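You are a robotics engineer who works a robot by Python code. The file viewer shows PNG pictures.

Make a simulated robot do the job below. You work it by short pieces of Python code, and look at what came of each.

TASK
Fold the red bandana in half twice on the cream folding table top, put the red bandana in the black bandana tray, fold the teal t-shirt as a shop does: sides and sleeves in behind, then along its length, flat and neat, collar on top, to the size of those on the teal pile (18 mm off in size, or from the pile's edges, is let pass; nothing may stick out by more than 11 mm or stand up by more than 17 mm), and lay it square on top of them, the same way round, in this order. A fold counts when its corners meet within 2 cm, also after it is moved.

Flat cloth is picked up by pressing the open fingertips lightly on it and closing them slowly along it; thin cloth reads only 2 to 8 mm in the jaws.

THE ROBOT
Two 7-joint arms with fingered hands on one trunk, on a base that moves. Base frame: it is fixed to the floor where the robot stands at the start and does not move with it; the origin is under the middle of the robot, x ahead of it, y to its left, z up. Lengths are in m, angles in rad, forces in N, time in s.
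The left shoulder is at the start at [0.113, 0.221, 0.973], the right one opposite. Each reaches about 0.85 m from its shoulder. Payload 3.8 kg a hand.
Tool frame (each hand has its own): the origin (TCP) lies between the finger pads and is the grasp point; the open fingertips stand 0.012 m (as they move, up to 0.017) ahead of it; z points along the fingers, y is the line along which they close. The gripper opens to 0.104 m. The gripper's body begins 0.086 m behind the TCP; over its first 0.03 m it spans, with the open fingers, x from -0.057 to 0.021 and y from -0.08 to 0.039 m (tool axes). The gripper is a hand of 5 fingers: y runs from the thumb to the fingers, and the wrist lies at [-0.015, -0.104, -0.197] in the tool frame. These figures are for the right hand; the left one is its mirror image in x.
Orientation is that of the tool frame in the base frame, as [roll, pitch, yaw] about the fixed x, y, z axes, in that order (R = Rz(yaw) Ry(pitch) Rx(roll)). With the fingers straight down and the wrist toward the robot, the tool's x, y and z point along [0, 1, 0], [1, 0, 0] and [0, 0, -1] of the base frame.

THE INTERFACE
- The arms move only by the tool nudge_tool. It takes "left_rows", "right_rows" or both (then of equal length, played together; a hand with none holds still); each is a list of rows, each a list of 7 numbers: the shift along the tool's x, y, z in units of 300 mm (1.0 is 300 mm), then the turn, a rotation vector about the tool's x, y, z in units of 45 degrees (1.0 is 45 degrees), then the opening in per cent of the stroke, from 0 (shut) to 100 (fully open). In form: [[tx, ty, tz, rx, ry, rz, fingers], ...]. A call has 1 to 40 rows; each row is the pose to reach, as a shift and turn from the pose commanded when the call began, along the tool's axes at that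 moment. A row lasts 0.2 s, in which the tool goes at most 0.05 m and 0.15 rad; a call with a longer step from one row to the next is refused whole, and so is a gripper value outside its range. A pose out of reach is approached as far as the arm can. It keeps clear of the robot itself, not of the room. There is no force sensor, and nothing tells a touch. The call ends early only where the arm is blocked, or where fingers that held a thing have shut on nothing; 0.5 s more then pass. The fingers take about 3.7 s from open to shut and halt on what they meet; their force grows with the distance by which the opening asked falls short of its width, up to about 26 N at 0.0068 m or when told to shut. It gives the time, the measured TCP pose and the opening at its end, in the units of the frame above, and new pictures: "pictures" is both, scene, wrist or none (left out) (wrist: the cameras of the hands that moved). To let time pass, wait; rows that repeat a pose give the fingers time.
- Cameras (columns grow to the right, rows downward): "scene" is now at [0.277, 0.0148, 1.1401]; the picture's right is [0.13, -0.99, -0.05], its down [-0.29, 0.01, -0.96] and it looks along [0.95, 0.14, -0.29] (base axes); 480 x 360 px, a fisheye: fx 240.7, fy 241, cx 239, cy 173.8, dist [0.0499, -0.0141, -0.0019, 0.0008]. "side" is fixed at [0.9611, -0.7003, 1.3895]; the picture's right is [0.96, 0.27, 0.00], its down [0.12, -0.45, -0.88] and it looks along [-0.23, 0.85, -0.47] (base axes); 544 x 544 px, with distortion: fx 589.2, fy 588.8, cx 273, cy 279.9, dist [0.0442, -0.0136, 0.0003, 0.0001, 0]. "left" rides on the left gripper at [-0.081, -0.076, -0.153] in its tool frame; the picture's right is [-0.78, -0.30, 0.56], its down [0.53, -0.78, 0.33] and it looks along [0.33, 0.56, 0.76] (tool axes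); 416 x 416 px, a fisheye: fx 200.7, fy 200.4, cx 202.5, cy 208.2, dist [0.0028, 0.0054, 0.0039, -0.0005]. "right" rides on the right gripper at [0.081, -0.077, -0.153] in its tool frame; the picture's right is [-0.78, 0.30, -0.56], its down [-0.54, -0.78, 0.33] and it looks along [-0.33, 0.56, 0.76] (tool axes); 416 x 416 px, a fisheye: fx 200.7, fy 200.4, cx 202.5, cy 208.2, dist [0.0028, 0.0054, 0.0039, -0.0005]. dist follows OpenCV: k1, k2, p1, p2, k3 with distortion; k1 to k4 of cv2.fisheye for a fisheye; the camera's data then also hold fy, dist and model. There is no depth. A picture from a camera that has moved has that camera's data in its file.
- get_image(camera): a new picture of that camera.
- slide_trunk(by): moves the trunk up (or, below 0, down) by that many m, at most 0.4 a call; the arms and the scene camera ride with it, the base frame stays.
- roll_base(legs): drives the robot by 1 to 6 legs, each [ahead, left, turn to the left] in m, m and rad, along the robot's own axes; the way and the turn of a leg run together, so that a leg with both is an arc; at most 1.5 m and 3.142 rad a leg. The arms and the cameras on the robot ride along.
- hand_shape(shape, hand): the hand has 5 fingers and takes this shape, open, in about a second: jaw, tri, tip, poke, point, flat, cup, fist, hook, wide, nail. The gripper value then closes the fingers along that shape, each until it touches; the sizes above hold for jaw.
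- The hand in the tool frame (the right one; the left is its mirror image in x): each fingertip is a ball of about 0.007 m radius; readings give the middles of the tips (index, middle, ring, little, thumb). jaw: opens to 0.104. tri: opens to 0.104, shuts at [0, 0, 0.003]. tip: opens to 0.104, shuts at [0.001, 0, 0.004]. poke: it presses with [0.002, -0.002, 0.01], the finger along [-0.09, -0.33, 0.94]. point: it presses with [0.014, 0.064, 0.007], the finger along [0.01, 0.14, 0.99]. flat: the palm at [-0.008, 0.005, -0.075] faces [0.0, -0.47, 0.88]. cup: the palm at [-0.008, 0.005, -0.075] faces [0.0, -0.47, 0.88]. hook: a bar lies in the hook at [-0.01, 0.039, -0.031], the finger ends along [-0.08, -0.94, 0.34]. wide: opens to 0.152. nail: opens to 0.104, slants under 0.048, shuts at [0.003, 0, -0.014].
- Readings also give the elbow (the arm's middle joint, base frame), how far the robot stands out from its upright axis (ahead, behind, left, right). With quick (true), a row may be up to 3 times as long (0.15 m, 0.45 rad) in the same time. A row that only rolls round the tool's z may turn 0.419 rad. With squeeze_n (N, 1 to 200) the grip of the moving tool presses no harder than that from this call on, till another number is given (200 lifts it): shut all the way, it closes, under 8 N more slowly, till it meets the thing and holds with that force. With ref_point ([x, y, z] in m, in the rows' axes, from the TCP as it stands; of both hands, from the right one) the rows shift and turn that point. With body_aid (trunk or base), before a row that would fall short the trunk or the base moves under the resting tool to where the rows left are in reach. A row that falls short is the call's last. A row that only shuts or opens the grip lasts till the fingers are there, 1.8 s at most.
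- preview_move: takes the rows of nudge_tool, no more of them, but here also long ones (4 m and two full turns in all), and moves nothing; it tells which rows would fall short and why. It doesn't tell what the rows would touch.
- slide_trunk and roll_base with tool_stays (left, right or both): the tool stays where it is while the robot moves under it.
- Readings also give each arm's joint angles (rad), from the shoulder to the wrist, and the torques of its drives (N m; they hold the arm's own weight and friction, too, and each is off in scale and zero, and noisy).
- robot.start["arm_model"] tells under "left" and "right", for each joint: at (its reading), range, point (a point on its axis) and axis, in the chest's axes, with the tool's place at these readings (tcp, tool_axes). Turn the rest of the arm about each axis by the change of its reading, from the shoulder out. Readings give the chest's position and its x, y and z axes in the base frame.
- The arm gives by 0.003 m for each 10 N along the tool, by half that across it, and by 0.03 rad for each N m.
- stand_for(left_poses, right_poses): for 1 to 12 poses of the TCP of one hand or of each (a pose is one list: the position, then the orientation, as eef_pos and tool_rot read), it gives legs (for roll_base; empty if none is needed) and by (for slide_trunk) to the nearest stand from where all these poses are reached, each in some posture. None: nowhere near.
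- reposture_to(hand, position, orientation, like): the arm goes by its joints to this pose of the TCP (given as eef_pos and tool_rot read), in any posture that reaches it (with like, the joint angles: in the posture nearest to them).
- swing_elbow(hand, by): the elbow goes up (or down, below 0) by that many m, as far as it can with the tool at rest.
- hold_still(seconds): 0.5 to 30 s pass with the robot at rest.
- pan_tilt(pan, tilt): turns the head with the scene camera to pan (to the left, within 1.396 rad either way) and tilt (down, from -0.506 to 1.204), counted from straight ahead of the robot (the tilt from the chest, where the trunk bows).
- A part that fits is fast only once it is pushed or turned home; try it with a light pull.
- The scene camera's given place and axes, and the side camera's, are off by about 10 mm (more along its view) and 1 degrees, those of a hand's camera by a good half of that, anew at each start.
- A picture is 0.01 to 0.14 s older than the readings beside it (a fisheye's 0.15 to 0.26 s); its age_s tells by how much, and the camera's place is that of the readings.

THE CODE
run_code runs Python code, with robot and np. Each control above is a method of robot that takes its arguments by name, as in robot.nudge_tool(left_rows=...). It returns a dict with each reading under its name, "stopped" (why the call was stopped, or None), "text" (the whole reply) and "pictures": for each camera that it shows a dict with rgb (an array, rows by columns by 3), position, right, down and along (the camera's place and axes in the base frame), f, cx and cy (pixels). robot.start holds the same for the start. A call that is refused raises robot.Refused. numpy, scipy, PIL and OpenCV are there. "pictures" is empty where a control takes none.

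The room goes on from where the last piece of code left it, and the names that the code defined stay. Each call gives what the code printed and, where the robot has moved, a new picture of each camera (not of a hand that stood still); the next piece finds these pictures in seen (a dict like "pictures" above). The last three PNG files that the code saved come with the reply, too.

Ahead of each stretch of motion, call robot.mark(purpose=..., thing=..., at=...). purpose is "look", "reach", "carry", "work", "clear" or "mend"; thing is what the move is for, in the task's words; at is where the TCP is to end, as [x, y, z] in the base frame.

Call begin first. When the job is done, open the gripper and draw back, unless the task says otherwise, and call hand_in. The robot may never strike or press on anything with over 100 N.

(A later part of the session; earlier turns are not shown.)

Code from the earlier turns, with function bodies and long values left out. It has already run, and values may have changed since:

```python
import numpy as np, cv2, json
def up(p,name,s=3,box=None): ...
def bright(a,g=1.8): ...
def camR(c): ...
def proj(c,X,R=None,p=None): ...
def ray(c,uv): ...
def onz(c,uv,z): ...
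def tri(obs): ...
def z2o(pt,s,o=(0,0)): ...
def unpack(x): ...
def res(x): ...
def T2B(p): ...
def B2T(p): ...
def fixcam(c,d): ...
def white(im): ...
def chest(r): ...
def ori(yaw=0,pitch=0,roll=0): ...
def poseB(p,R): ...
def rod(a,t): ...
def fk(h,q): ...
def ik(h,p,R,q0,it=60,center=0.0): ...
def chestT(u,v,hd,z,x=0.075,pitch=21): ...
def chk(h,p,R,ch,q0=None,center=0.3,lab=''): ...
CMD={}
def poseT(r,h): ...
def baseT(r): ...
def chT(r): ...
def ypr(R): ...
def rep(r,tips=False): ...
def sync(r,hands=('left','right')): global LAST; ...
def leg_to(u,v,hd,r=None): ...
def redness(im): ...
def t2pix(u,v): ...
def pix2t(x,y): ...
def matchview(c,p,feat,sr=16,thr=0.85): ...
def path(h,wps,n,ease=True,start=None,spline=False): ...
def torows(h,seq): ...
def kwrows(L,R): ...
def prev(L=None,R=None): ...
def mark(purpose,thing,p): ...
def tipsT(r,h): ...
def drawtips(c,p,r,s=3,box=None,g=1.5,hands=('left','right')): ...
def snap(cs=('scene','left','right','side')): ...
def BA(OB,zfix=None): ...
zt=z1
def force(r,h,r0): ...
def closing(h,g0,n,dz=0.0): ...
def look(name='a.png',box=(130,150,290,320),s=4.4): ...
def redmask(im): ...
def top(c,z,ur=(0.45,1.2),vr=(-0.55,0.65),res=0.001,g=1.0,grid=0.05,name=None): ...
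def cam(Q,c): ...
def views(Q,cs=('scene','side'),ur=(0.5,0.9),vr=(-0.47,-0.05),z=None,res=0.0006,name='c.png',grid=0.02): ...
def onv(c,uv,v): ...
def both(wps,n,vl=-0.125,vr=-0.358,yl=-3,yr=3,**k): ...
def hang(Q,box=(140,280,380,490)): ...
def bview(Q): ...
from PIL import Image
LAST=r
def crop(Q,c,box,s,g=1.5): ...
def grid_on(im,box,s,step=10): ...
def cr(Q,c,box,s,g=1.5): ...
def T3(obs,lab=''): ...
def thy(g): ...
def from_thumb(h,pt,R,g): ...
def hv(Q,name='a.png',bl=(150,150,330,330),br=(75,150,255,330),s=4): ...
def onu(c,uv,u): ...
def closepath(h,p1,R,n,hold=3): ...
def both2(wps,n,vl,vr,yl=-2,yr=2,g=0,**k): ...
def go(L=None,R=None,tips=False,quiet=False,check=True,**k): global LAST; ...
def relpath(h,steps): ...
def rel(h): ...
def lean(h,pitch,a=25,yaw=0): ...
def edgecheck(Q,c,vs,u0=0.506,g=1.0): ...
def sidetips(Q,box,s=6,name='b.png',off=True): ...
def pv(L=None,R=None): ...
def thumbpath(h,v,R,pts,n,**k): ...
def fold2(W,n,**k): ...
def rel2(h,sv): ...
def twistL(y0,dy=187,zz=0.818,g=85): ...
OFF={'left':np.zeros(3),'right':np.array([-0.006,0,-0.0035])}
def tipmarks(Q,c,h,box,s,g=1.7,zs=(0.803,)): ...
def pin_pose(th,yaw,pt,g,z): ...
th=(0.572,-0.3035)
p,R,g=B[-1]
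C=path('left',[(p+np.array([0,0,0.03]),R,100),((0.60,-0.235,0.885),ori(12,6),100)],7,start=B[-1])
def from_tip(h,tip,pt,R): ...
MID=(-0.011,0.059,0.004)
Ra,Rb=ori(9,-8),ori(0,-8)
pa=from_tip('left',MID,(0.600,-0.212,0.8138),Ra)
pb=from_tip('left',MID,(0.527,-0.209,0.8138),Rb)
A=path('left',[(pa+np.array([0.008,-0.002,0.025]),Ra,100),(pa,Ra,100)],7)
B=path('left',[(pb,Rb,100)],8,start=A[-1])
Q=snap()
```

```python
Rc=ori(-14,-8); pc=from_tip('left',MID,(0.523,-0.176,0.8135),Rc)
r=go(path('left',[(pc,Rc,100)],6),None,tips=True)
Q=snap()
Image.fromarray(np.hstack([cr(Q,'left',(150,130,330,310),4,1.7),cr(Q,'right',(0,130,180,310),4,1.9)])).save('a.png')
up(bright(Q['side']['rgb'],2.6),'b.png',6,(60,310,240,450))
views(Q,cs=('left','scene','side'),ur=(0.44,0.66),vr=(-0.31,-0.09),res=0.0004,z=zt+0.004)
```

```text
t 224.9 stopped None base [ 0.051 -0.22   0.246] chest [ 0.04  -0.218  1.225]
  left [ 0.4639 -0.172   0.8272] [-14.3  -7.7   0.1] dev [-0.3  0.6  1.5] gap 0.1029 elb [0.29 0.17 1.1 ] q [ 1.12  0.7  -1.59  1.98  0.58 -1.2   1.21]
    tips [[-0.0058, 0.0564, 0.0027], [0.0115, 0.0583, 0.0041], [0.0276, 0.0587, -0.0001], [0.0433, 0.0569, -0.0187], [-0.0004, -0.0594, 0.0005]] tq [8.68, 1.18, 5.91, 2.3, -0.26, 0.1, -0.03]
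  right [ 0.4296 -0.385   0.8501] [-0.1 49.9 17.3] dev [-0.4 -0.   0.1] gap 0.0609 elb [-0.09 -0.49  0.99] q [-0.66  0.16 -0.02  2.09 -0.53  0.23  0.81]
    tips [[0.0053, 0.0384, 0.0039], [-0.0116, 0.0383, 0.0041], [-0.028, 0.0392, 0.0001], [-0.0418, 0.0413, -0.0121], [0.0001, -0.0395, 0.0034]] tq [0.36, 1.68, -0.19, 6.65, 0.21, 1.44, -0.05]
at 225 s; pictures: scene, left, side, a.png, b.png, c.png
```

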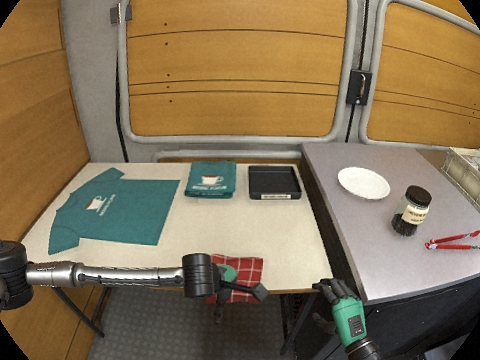

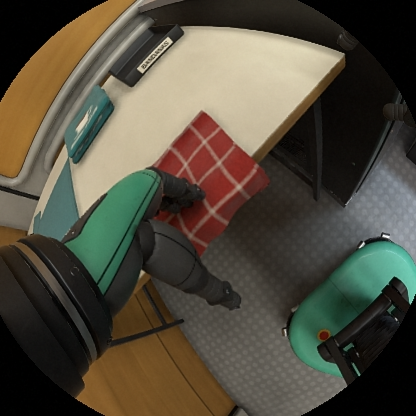

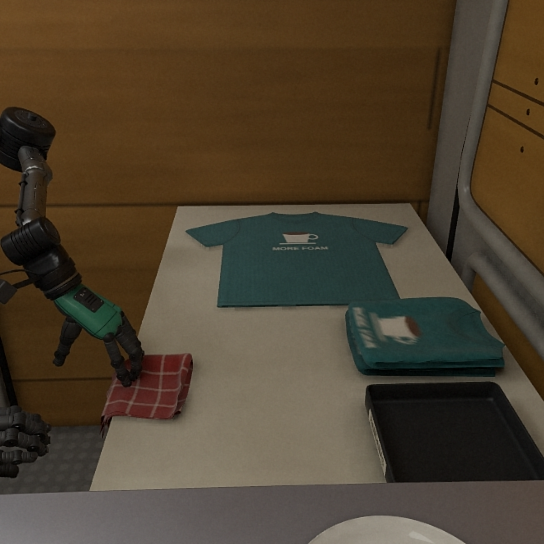

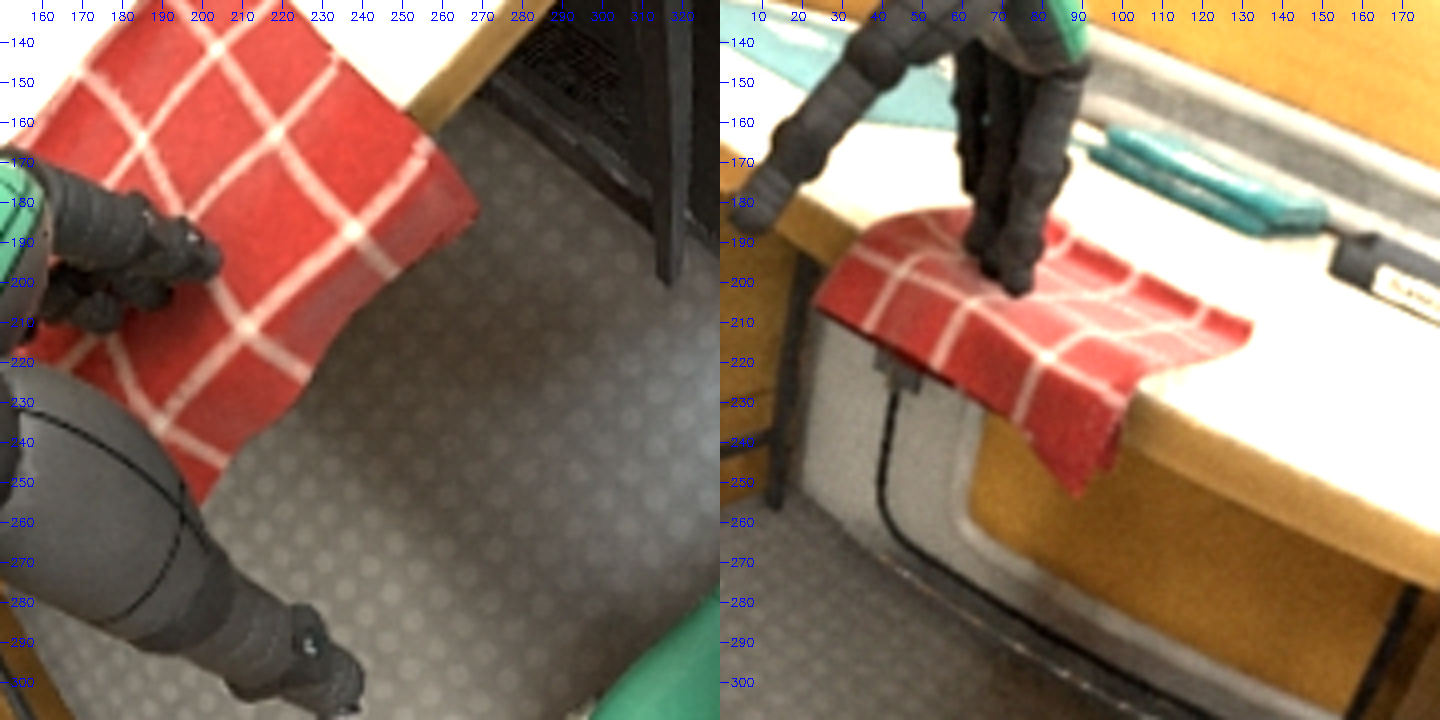

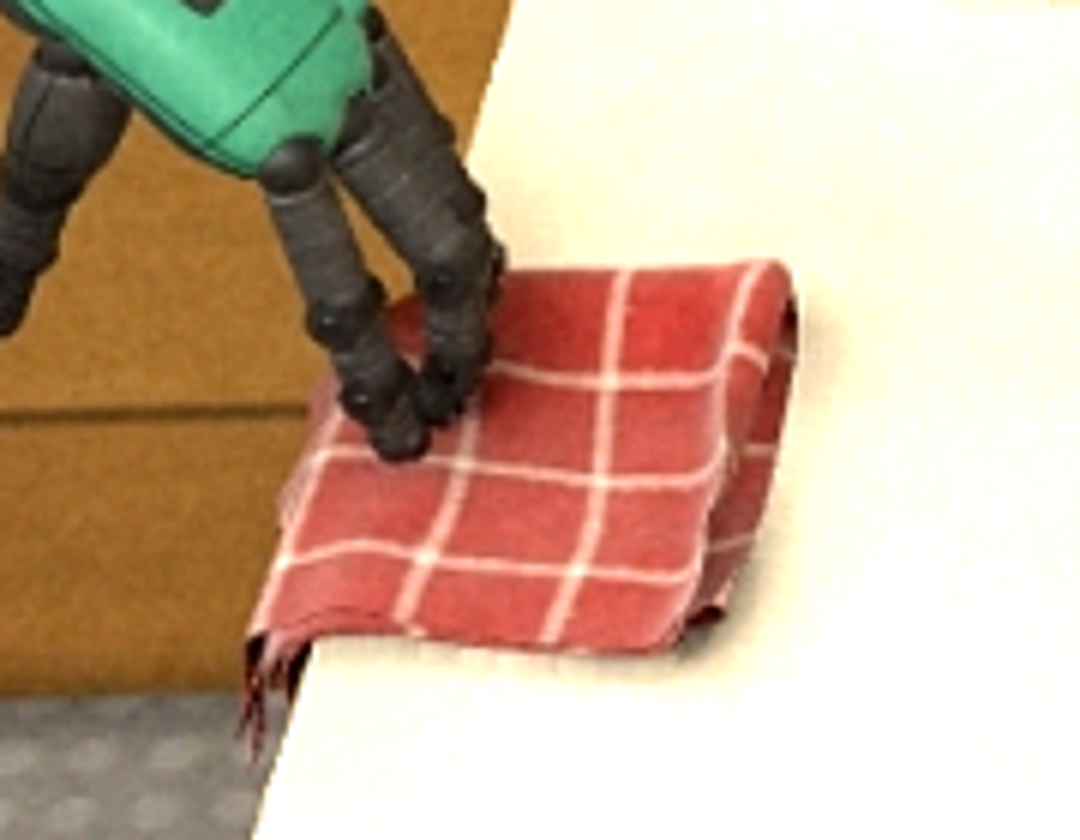

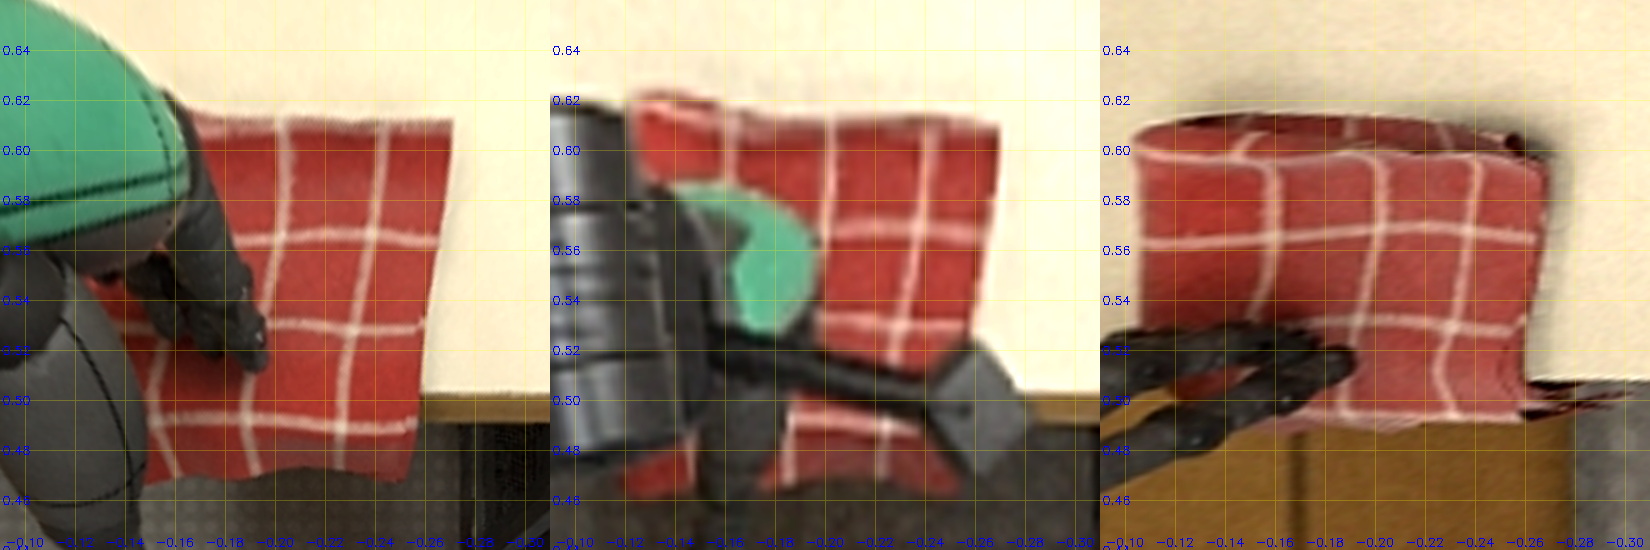

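```python
cd=cam(Q,'side')
for lab,p in (('L4',(290,705)),('L3',(252,755)),('L1',(240,730)),('top',(252,635))): print(lab,onv(cd,z2o(p,6,(60,310)),-0.255).round(4))
cl,crr,cs=cam(Q,'left'),cam(Q,'right'),cam(Q,'scene')
T3([(cl,(269.5,181)),(crr,(89,253.5))],'L3 corner')
T3([(cl,(249,197.5)),(crr,(74,237.5))],'l1')
T3([(cl,(226,224.5)),(crr,(54,222))],'l2')
T3([(cl,(206,246)),(crr,(37,212))],'l3')
T3([(cs,(206.5,303)),(crr,(23,205.5))],'left end')
VL3,VR3=-0.138,-0.237
Rr3=lean('right',66,17); Rl3=lean('left',66,31)
pr=from_thumb('right',(0.468,VR3,0.738),Rr3,78)+OFF['right']
R_=path('right',[(pr+np.array([-0.03,-0.04,0.012]),Rr3,72),(pr,Rr3,78)],10); print(pr); pv(None,R_)
```

```text
L4 [ 0.4977 -0.255   0.778 ]
L3 [ 0.4864 -0.255   0.7622]
L1 [ 0.4845 -0.255   0.7704]
top [ 0.4913 -0.255   0.8005]
L3 corner [ 0.4909 -0.2564  0.7471] [array([-0.2,  1.7]), array([ 1.4, -0.1])]
l1 [ 0.4921 -0.2241  0.7575] [array([-0.1,  1. ]), array([0.8, 0. ])]
l2 [ 0.487  -0.1831  0.7651] [array([ 0.1, -0.4]), array([-0.3, -0.1])]
l3 [ 0.4857 -0.1454  0.7648] [array([ 0.1, -0.3]), array([-0.2, -0.1])]
left end [ 0.48   -0.1172  0.7643] [array([-0.2,  0.2]), array([ 0.4, -0.1])]
[ 0.47913025 -0.23787712  0.78002866]
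right hand would fall short: row 6, 7, 8 (row 6: the arm would meet the robot's body; short by 0.016 m and 0.035 rad; another posture of the arm reaches the last pose; with body_aid the robot looks for a place from which the rows are in reach)
at 226 s; pictures: scene, side
```

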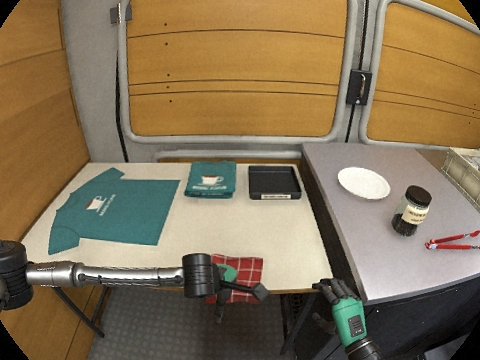

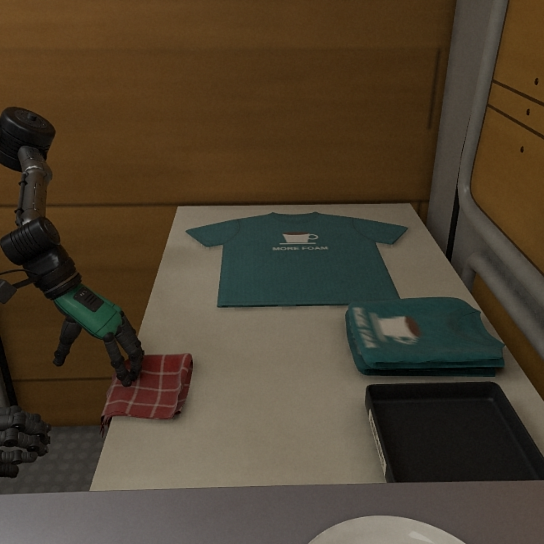

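```python
for pt in (66,62,58):
    Rr3=lean('right',pt,17)
    pr=from_thumb('right',(0.474,VR3,0.741),Rr3,82)+OFF['right']
    R_=path('right',[(pr+np.array([-0.012,-0.075,0.015]),lean('right',pt-3,17),78),(pr,Rr3,82)],10)
    t=robot.preview_move(**kwrows(None,R_))['text']; print(pt,pr.round(3),t[:330])
    if t.startswith('every'): break
```

```text
66 [ 0.486 -0.238  0.785] every row is in reach
right fingertips at the last pose, as now bent (base frame): [[0.548, -0.074, 0.819], [0.557, -0.088, 0.817], [0.564, -0.105, 0.818], [0.563, -0.122, 0.822], [0.521, -0.089, 0.749]]
at 226 s; pictures: scene, side
```

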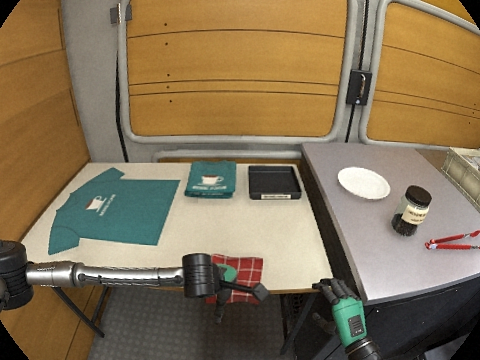

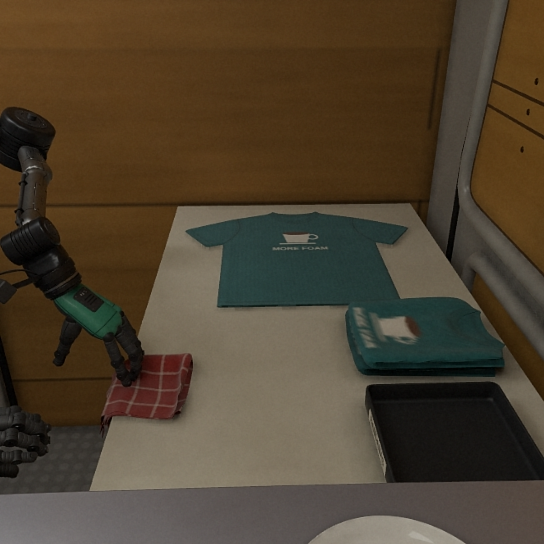

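```python
mark('reach','red bandana',(0.49,VR3,0.80))
A=R_
B=path('right',[(from_thumb('right',(u,VR3,z),Rr3,g)+OFF['right'],Rr3,g) for u,z,g in [(0.494,0.742,80),(0.4985,0.752,72),(0.497,0.764,60)]],7,start=A[-1],ease=False)
r=go(None,A+B,tips=True)
Q=snap()
Image.fromarray(np.hstack([cr(Q,'left',(190,130,330,270),5,1.7),cr(Q,'right',(110,170,250,310),5,2.4)])).save('a.png')
sidetips(Q,(40,350,170,480),s=8)
```

```text
t 230.3 stopped None base [ 0.051 -0.22   0.246] chest [ 0.04  -0.217  1.225]
  left [ 0.464  -0.1724  0.8275] [-14.1  -7.6  -0. ] dev [-0.2  0.3  1.8] gap 0.1031 elb [0.29 0.17 1.1 ] q [ 1.12  0.7  -1.59  1.98  0.58 -1.2   1.22]
    tips [[-0.0058, 0.0564, 0.0027], [0.0115, 0.0583, 0.0041], [0.0276, 0.0587, -0.0001], [0.0433, 0.0569, -0.0187], [-0.0004, -0.0594, 0.0005]] tq [8.1, 1.02, 5.3, 2.69, -0.22, 0.19, 0.05]
  right [ 0.5037 -0.2379  0.7975] [ 0.1 65.9 16.9] dev [-0.7  0.   0. ] gap 0.0634 elb [ 0.04 -0.45  0.93] q [-0.17  0.08 -0.48  1.42  0.36  0.68 -0.25]
    tips [[0.006, 0.0366, 0.004], [-0.0104, 0.0384, 0.0042], [-0.0277, 0.037, 0.0018], [-0.0421, 0.0384, -0.0114], [0.0001, -0.0395, 0.0034]] tq [5.47, -1.87, -1.93, 6.03, -0.12, 1.67, 0.01]
at 231 s; pictures: scene, right, side, a.png, b.png
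```

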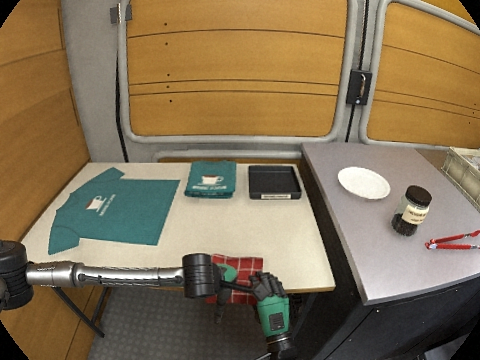

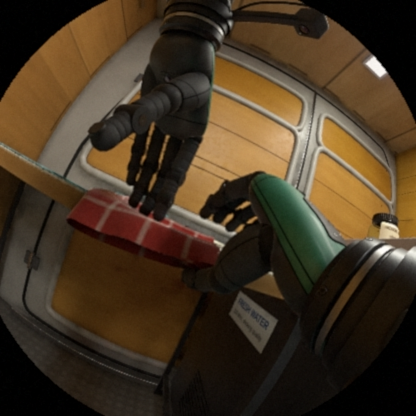

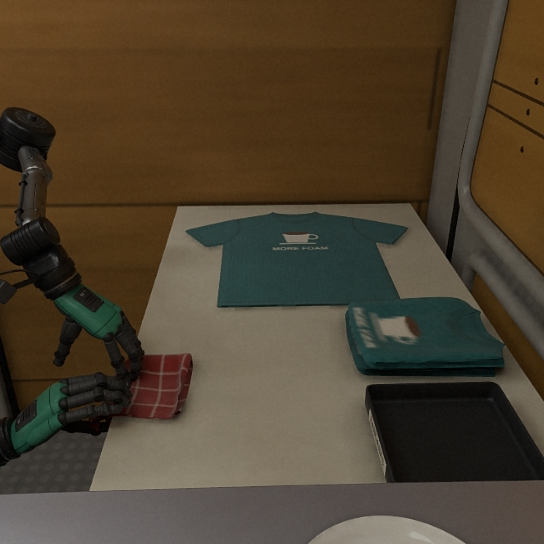

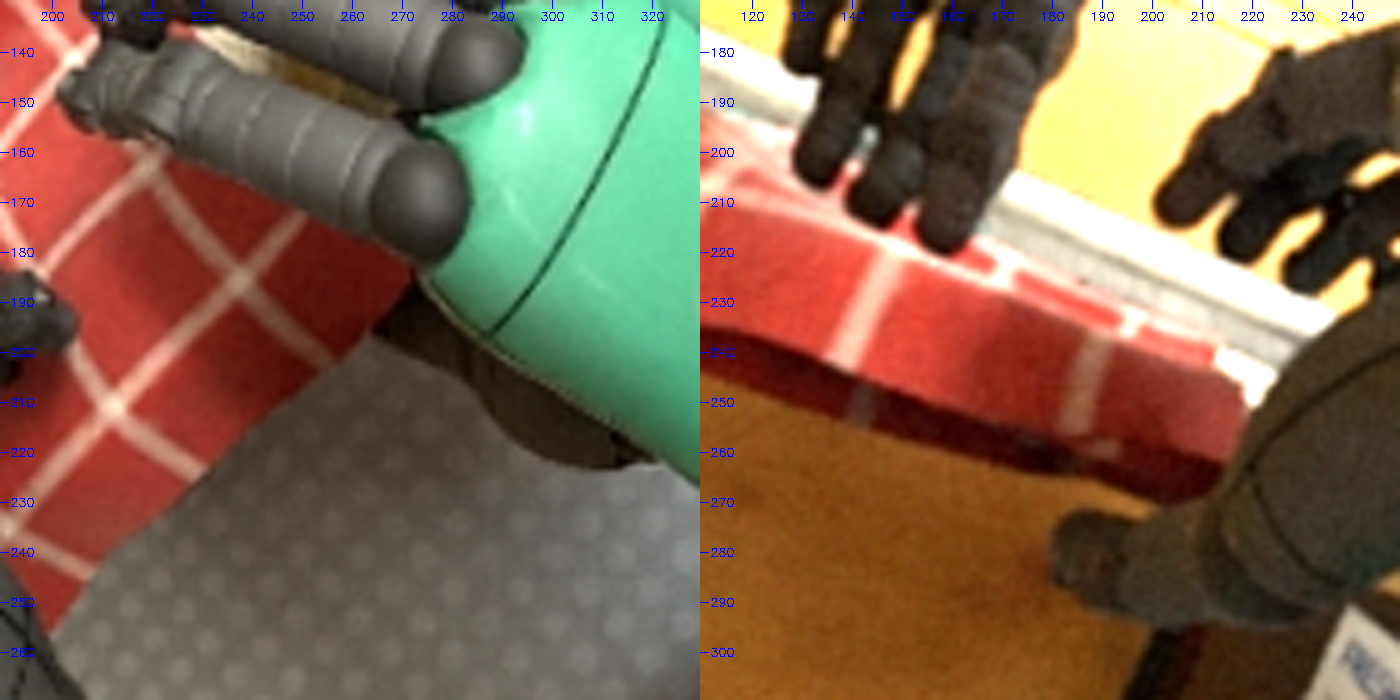

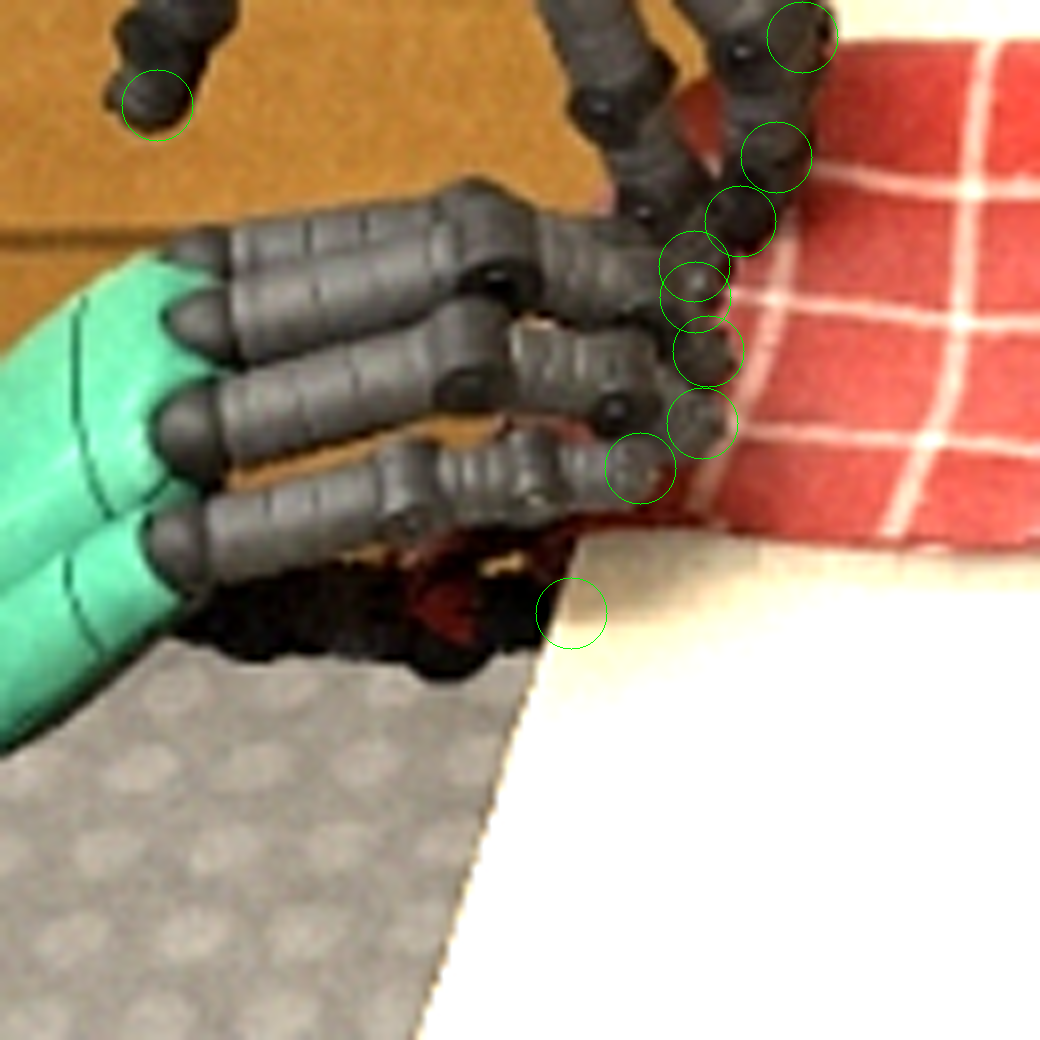

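```python
B=path('right',[(from_thumb('right',(u,VR3,z),Rr3,g)+OFF['right'],Rr3,g) for u,z,g in [(0.4945,0.775,48),(0.490,0.787,36)]],6,ease=False)
r=go(None,B,tips=True)
Q=snap()
Image.fromarray(np.hstack([cr(Q,'left',(190,130,330,270),5,1.7),cr(Q,'right',(110,170,250,310),5,2.8)])).save('a.png')
sidetips(Q,(40,350,170,480),s=8)
```

```text
t 232.5 stopped None base [ 0.051 -0.22   0.246] chest [ 0.04  -0.218  1.225]
  left [ 0.464  -0.1723  0.8272] [-14.2  -7.7  -0. ] dev [-0.2  0.4  1.5] gap 0.1031 elb [0.29 0.17 1.1 ] q [ 1.12  0.7  -1.59  1.98  0.58 -1.2   1.21]
    tips [[-0.0058, 0.0564, 0.0027], [0.0115, 0.0583, 0.0041], [0.0276, 0.0587, -0.0001], [0.0433, 0.0569, -0.0187], [-0.0004, -0.0594, 0.0005]] tq [8.14, 1.18, 5.35, 2.33, -0.26, 0.09, 0.05]
  right [ 0.4917 -0.2382  0.8097] [ 0.1 65.8 17. ] dev [-0.6 -0.3  0.6] gap 0.0376 elb [ 0.02 -0.45  0.94] q [-0.22  0.09 -0.47  1.5   0.36  0.65 -0.27]
    tips [[0.0067, 0.026, 0.004], [-0.0117, 0.0262, 0.0039], [-0.0278, 0.0254, 0.0003], [-0.0434, 0.0277, -0.0113], [-0.0006, -0.0258, 0.0033]] tq [4.9, -1.55, -1.94, 6.16, -0.16, 1.66, -0.02]
at 233 s; pictures: scene, right, side, a.png, b.png
```

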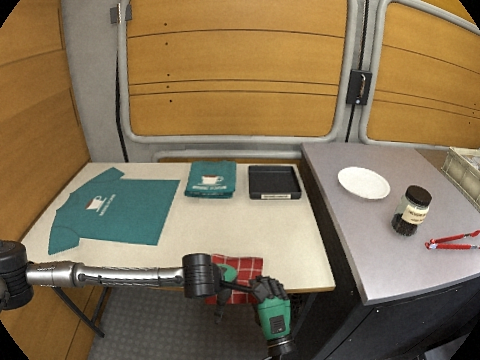

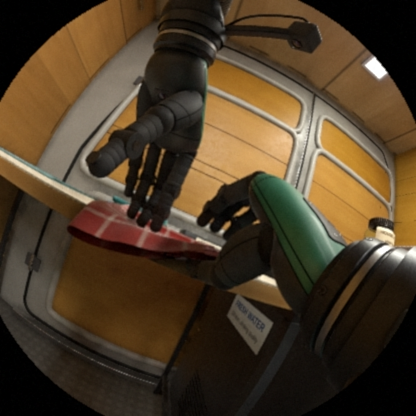

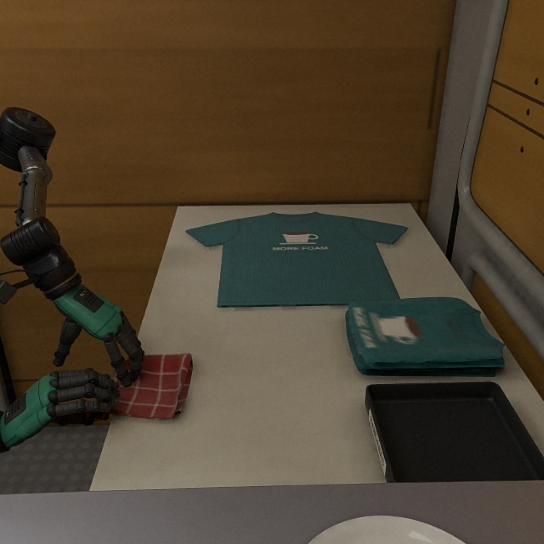

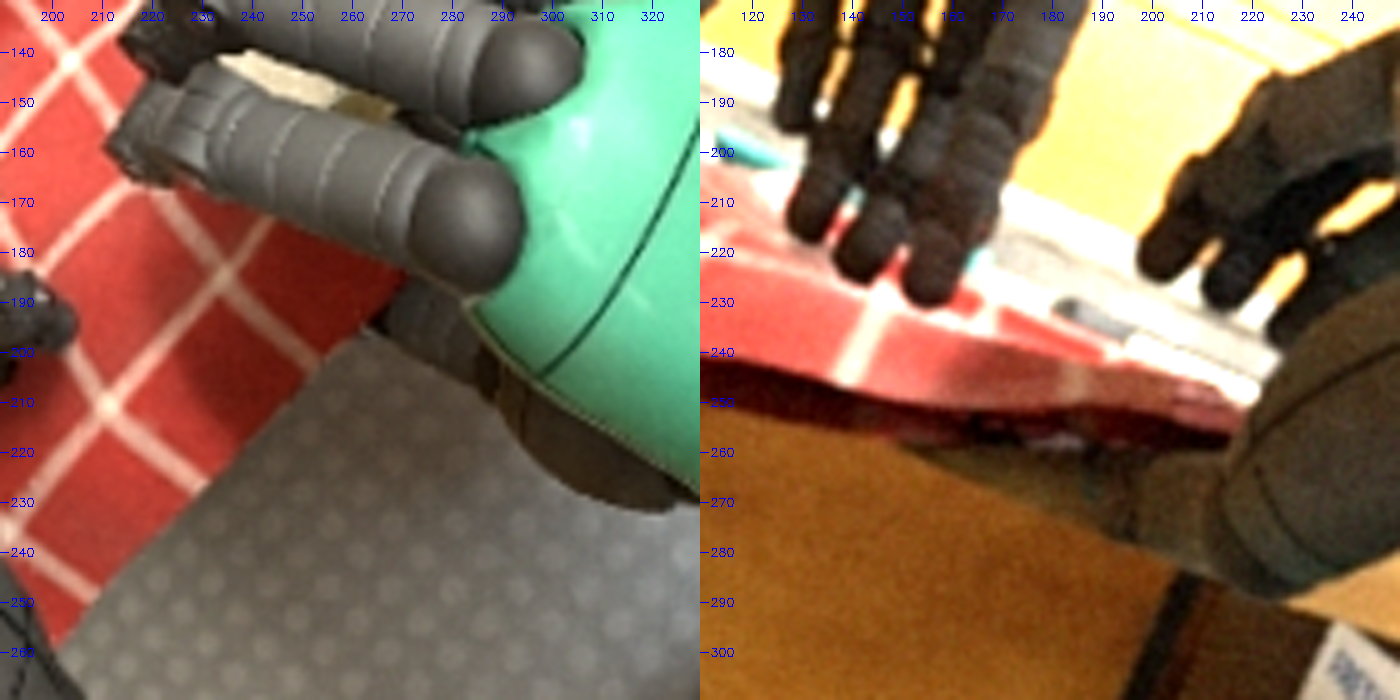

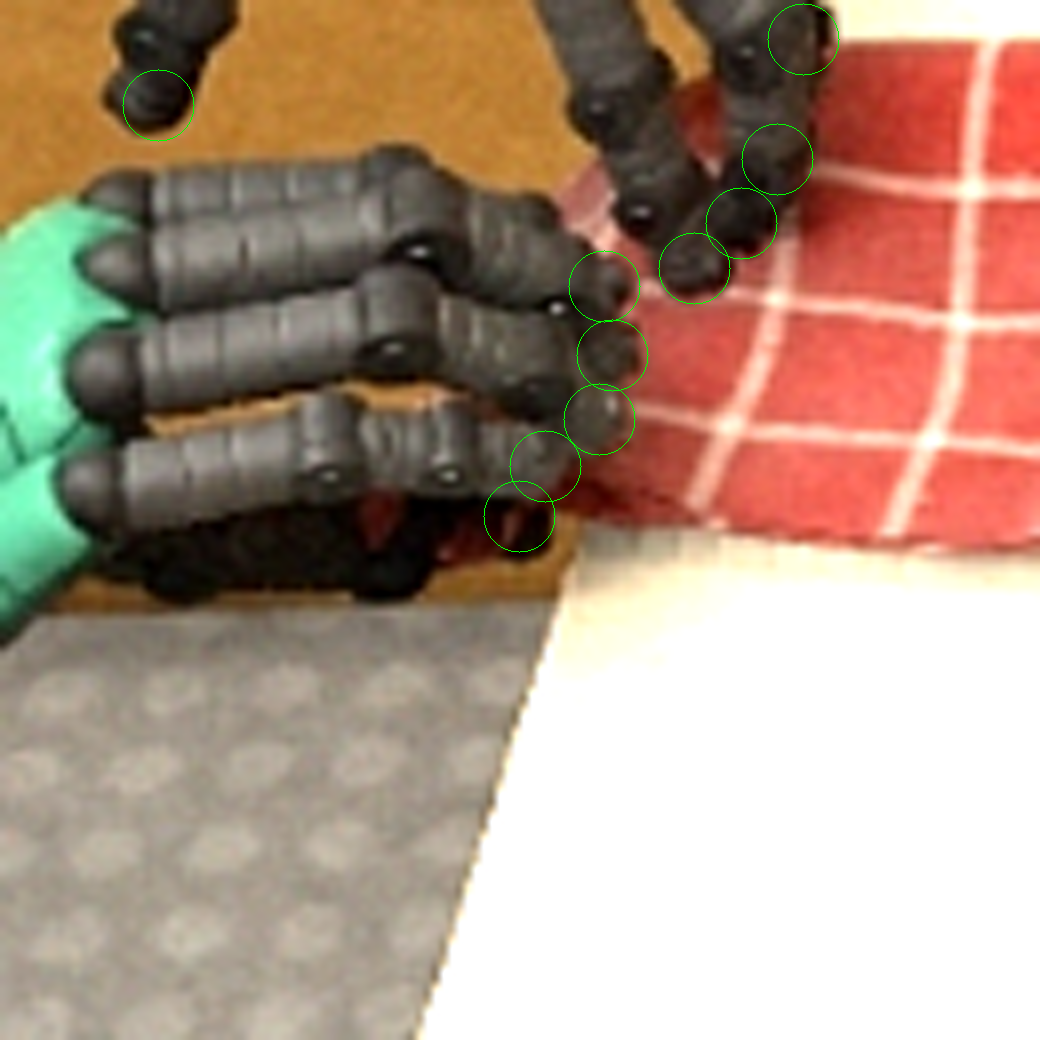

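```python
R_=closepath('right',from_thumb('right',(0.4925,VR3,0.795),Rr3,0)+OFF['right'],Rr3,8,1)
r=go(None,R_,tips=True,squeeze_n=18)
pl=from_thumb('left',(0.466,VL3,0.741),Rl3,82)
p0=CMD['left'][0]
L_=path('left',[(p0+np.array([0,0.004,0.022]),ori(-14,-6),100),((0.462,-0.125,0.85),lean('left',22,15,-8),92),((0.462,-0.118,0.82),lean('left',52,28),85),(pl,Rl3,82)],17)
r=go(L_,None,tips=True)
Q=snap()
Image.fromarray(np.hstack([cr(Q,'left',(180,160,340,300),4.5,2.0),cr(Q,'right',(80,160,240,300),4.5,2.4)])).save('a.png')
sidetips(Q,(30,320,200,470),s=6)
views(Q,cs=('scene','side'),ur=(0.44,0.66),vr=(-0.31,-0.09),res=0.0004,z=zt+0.004)
```

```text
t 234.8 stopped None base [ 0.051 -0.22   0.246] chest [ 0.04  -0.217  1.225]
  left [ 0.4637 -0.1725  0.8275] [-14.2  -7.6   0. ] dev [-0.5  0.2  1.8] gap 0.1031 elb [0.29 0.17 1.1 ] q [ 1.12  0.7  -1.59  1.98  0.58 -1.2   1.21]
    tips [[-0.0058, 0.0564, 0.0027], [0.0115, 0.0583, 0.0041], [0.0276, 0.0587, -0.0001], [0.0433, 0.0569, -0.0187], [-0.0004, -0.0594, 0.0005]] tq [7.84, 0.17, 5.25, 2.09, -0.33, 0.05, 0.04]
  right [ 0.487  -0.2382  0.8033] [ 0.2 66.3 16.7] dev [-0.1 -0.3  3.3] gap 0.0 elb [ 0.02 -0.45  0.93] q [-0.22  0.09 -0.48  1.47  0.35  0.69 -0.26]
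    tips [[0.0055, 0.0032, 0.0037], [-0.0108, 0.0049, 0.0061], [-0.0278, 0.0006, 0.0011], [-0.0426, 0.0022, -0.0123], [0.0004, -0.011, 0.004]] tq [1.66, -0.55, -2.28, 4.01, 0.03, 0.07, -0.04]
t 238.8 stopped None base [ 0.051 -0.22   0.246] chest [ 0.04  -0.218  1.226]
  left [ 0.4836 -0.1372  0.7965] [ -0.   66.2 -31.2] dev [-0.6 -0.7  1.2] gap 0.0856 elb [0.18 0.17 1.01] q [ 0.52  0.72 -1.59  1.44 -1.81 -1.21  2.84]
    tips [[-0.0066, 0.0498, 0.0038], [0.0111, 0.0492, 0.0043], [0.0271, 0.0501, -0.0008], [0.0424, 0.051, -0.0167], [-0.0007, -0.0498, 0.0031]] tq [6.09, 4.2, 3.36, 3.07, -0.53, -0.83, 0.0]
  right [ 0.4858 -0.2381  0.8023] [-0.  66.1 17. ] dev [-1.3 -0.3  2.3] gap 0.0 elb [ 0.02 -0.45  0.94] q [-0.22  0.09 -0.48  1.47  0.35  0.69 -0.26]
    tips [[0.0084, 0.0018, 0.0043], [-0.0091, 0.0052, 0.0063], [-0.0274, -0.0034, -0.0009], [-0.0426, 0.0022, -0.0123], [0.0004, -0.011, 0.004]] tq [4.09, -1.79, -1.76, 4.61, 0.02, 0.54, -0.07]
at 239 s; pictures: scene, right, left, side, a.png, b.png, c.png
```

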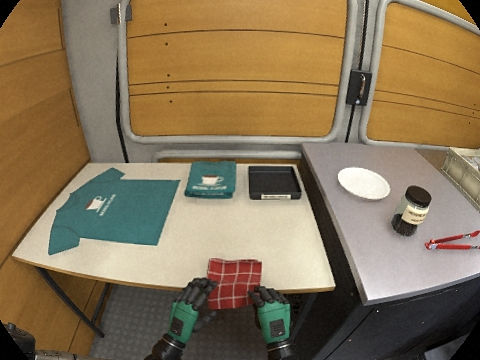

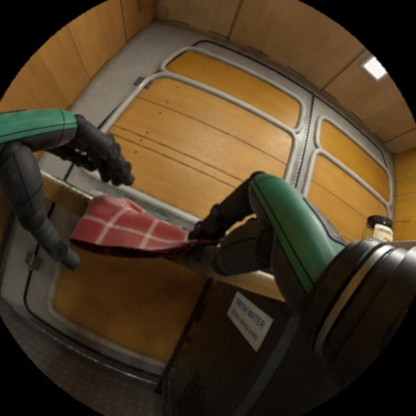

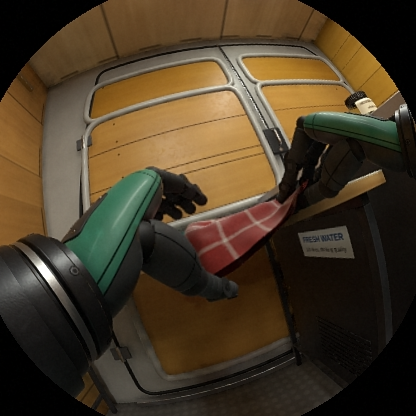

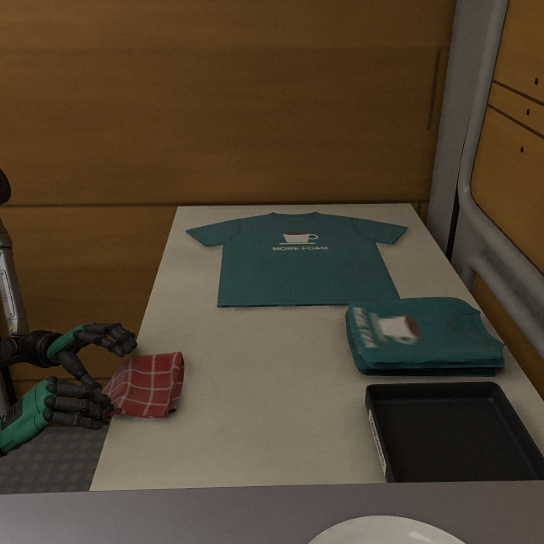

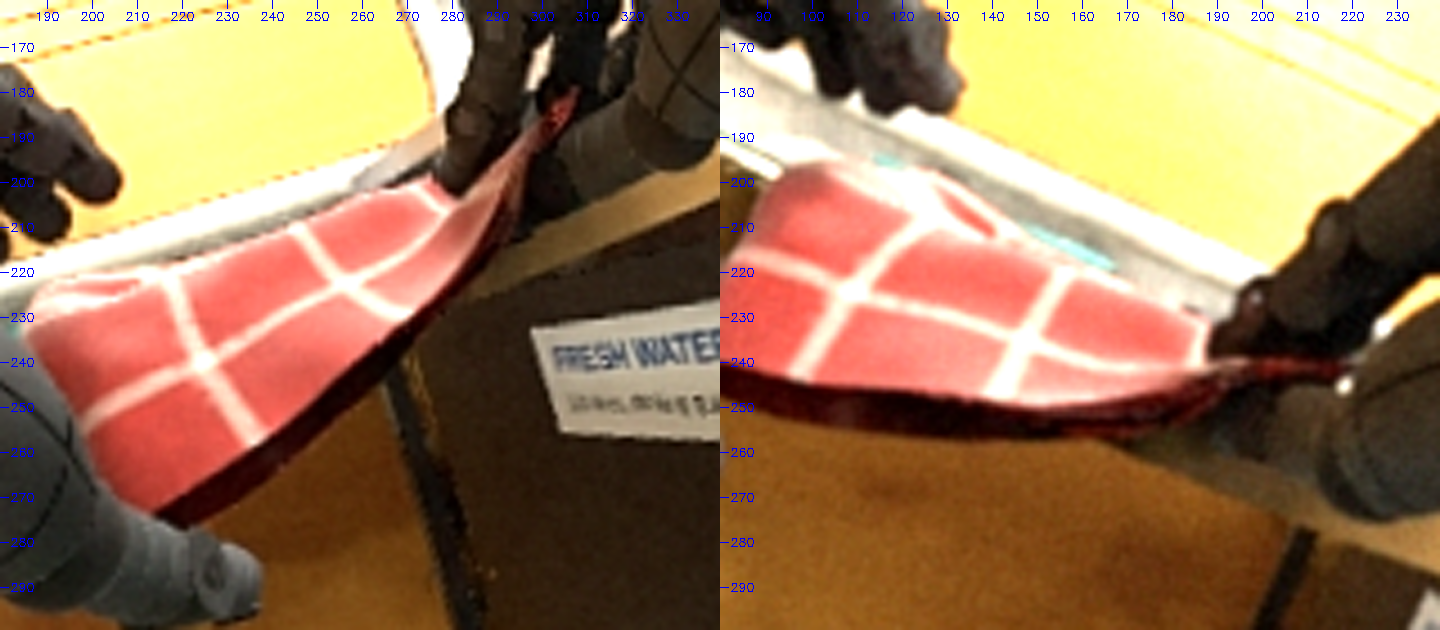

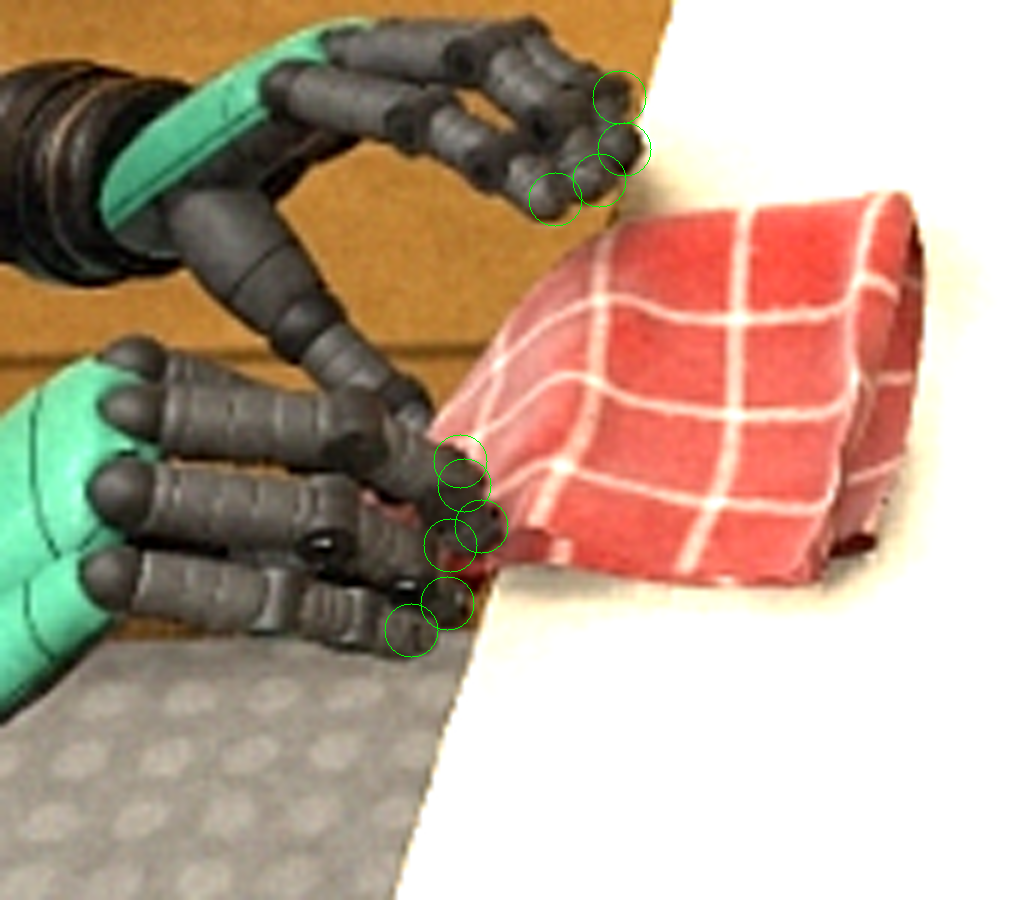

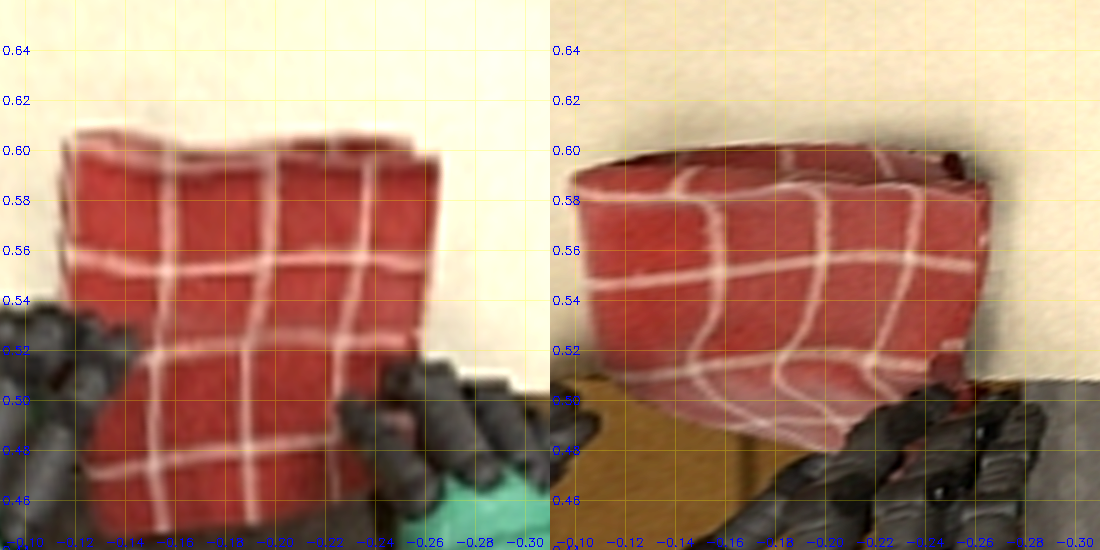

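```python
mark('reach','red bandana',(0.476,VL3,0.808))
A=thumbpath('left',VL3-0.002,Rl3,[(0.482,0.744,76),(0.483,0.762,60),(0.477,0.787,36)],10,ease=False)
r=go(A,None,quiet=True)
Q=snap()
a1=np.hstack([cr(Q,'left',(180,160,340,300),4.5,2.0),cr(Q,'right',(80,160,240,300),4.5,2.4)])
Image.fromarray(a1).save('a.png')
sidetips(Q,(30,320,200,470),s=6)
rep(LAST,True)
```

```text
t 241.3 stopped None base [ 0.051 -0.22   0.246] chest [ 0.04  -0.217  1.226]
  left [ 0.4847 -0.1385  0.8202] [ -0.1  66.1 -31. ] dev [-0.8 -0.   0.7] gap 0.0391 elb [0.18 0.19 1.02] q [ 0.53  0.78 -1.57  1.56 -1.78 -1.17  2.79]
    tips [[-0.006, 0.024, 0.0028], [0.0111, 0.0259, 0.0028], [0.0271, 0.0231, 0.0001], [0.0413, 0.0411, -0.0126], [0.0002, -0.0242, 0.0021]] tq [5.96, 3.31, 3.72, 3.37, -0.65, -0.98, 0.04]
  right [ 0.4859 -0.2381  0.8022] [ 0.  66.2 17. ] dev [-1.2 -0.2  2.2] gap 0.0 elb [ 0.02 -0.45  0.94] q [-0.22  0.09 -0.48  1.47  0.35  0.69 -0.26]
    tips [[0.0084, 0.0018, 0.0043], [-0.0091, 0.0052, 0.0063], [-0.0274, -0.0034, -0.0009], [-0.0426, 0.0022, -0.0123], [0.0004, -0.011, 0.004]] tq [3.32, -1.58, -1.77, 5.04, 0.02, 0.45, -0.11]
at 242 s; pictures: scene, left, side, a.png, b.png
```

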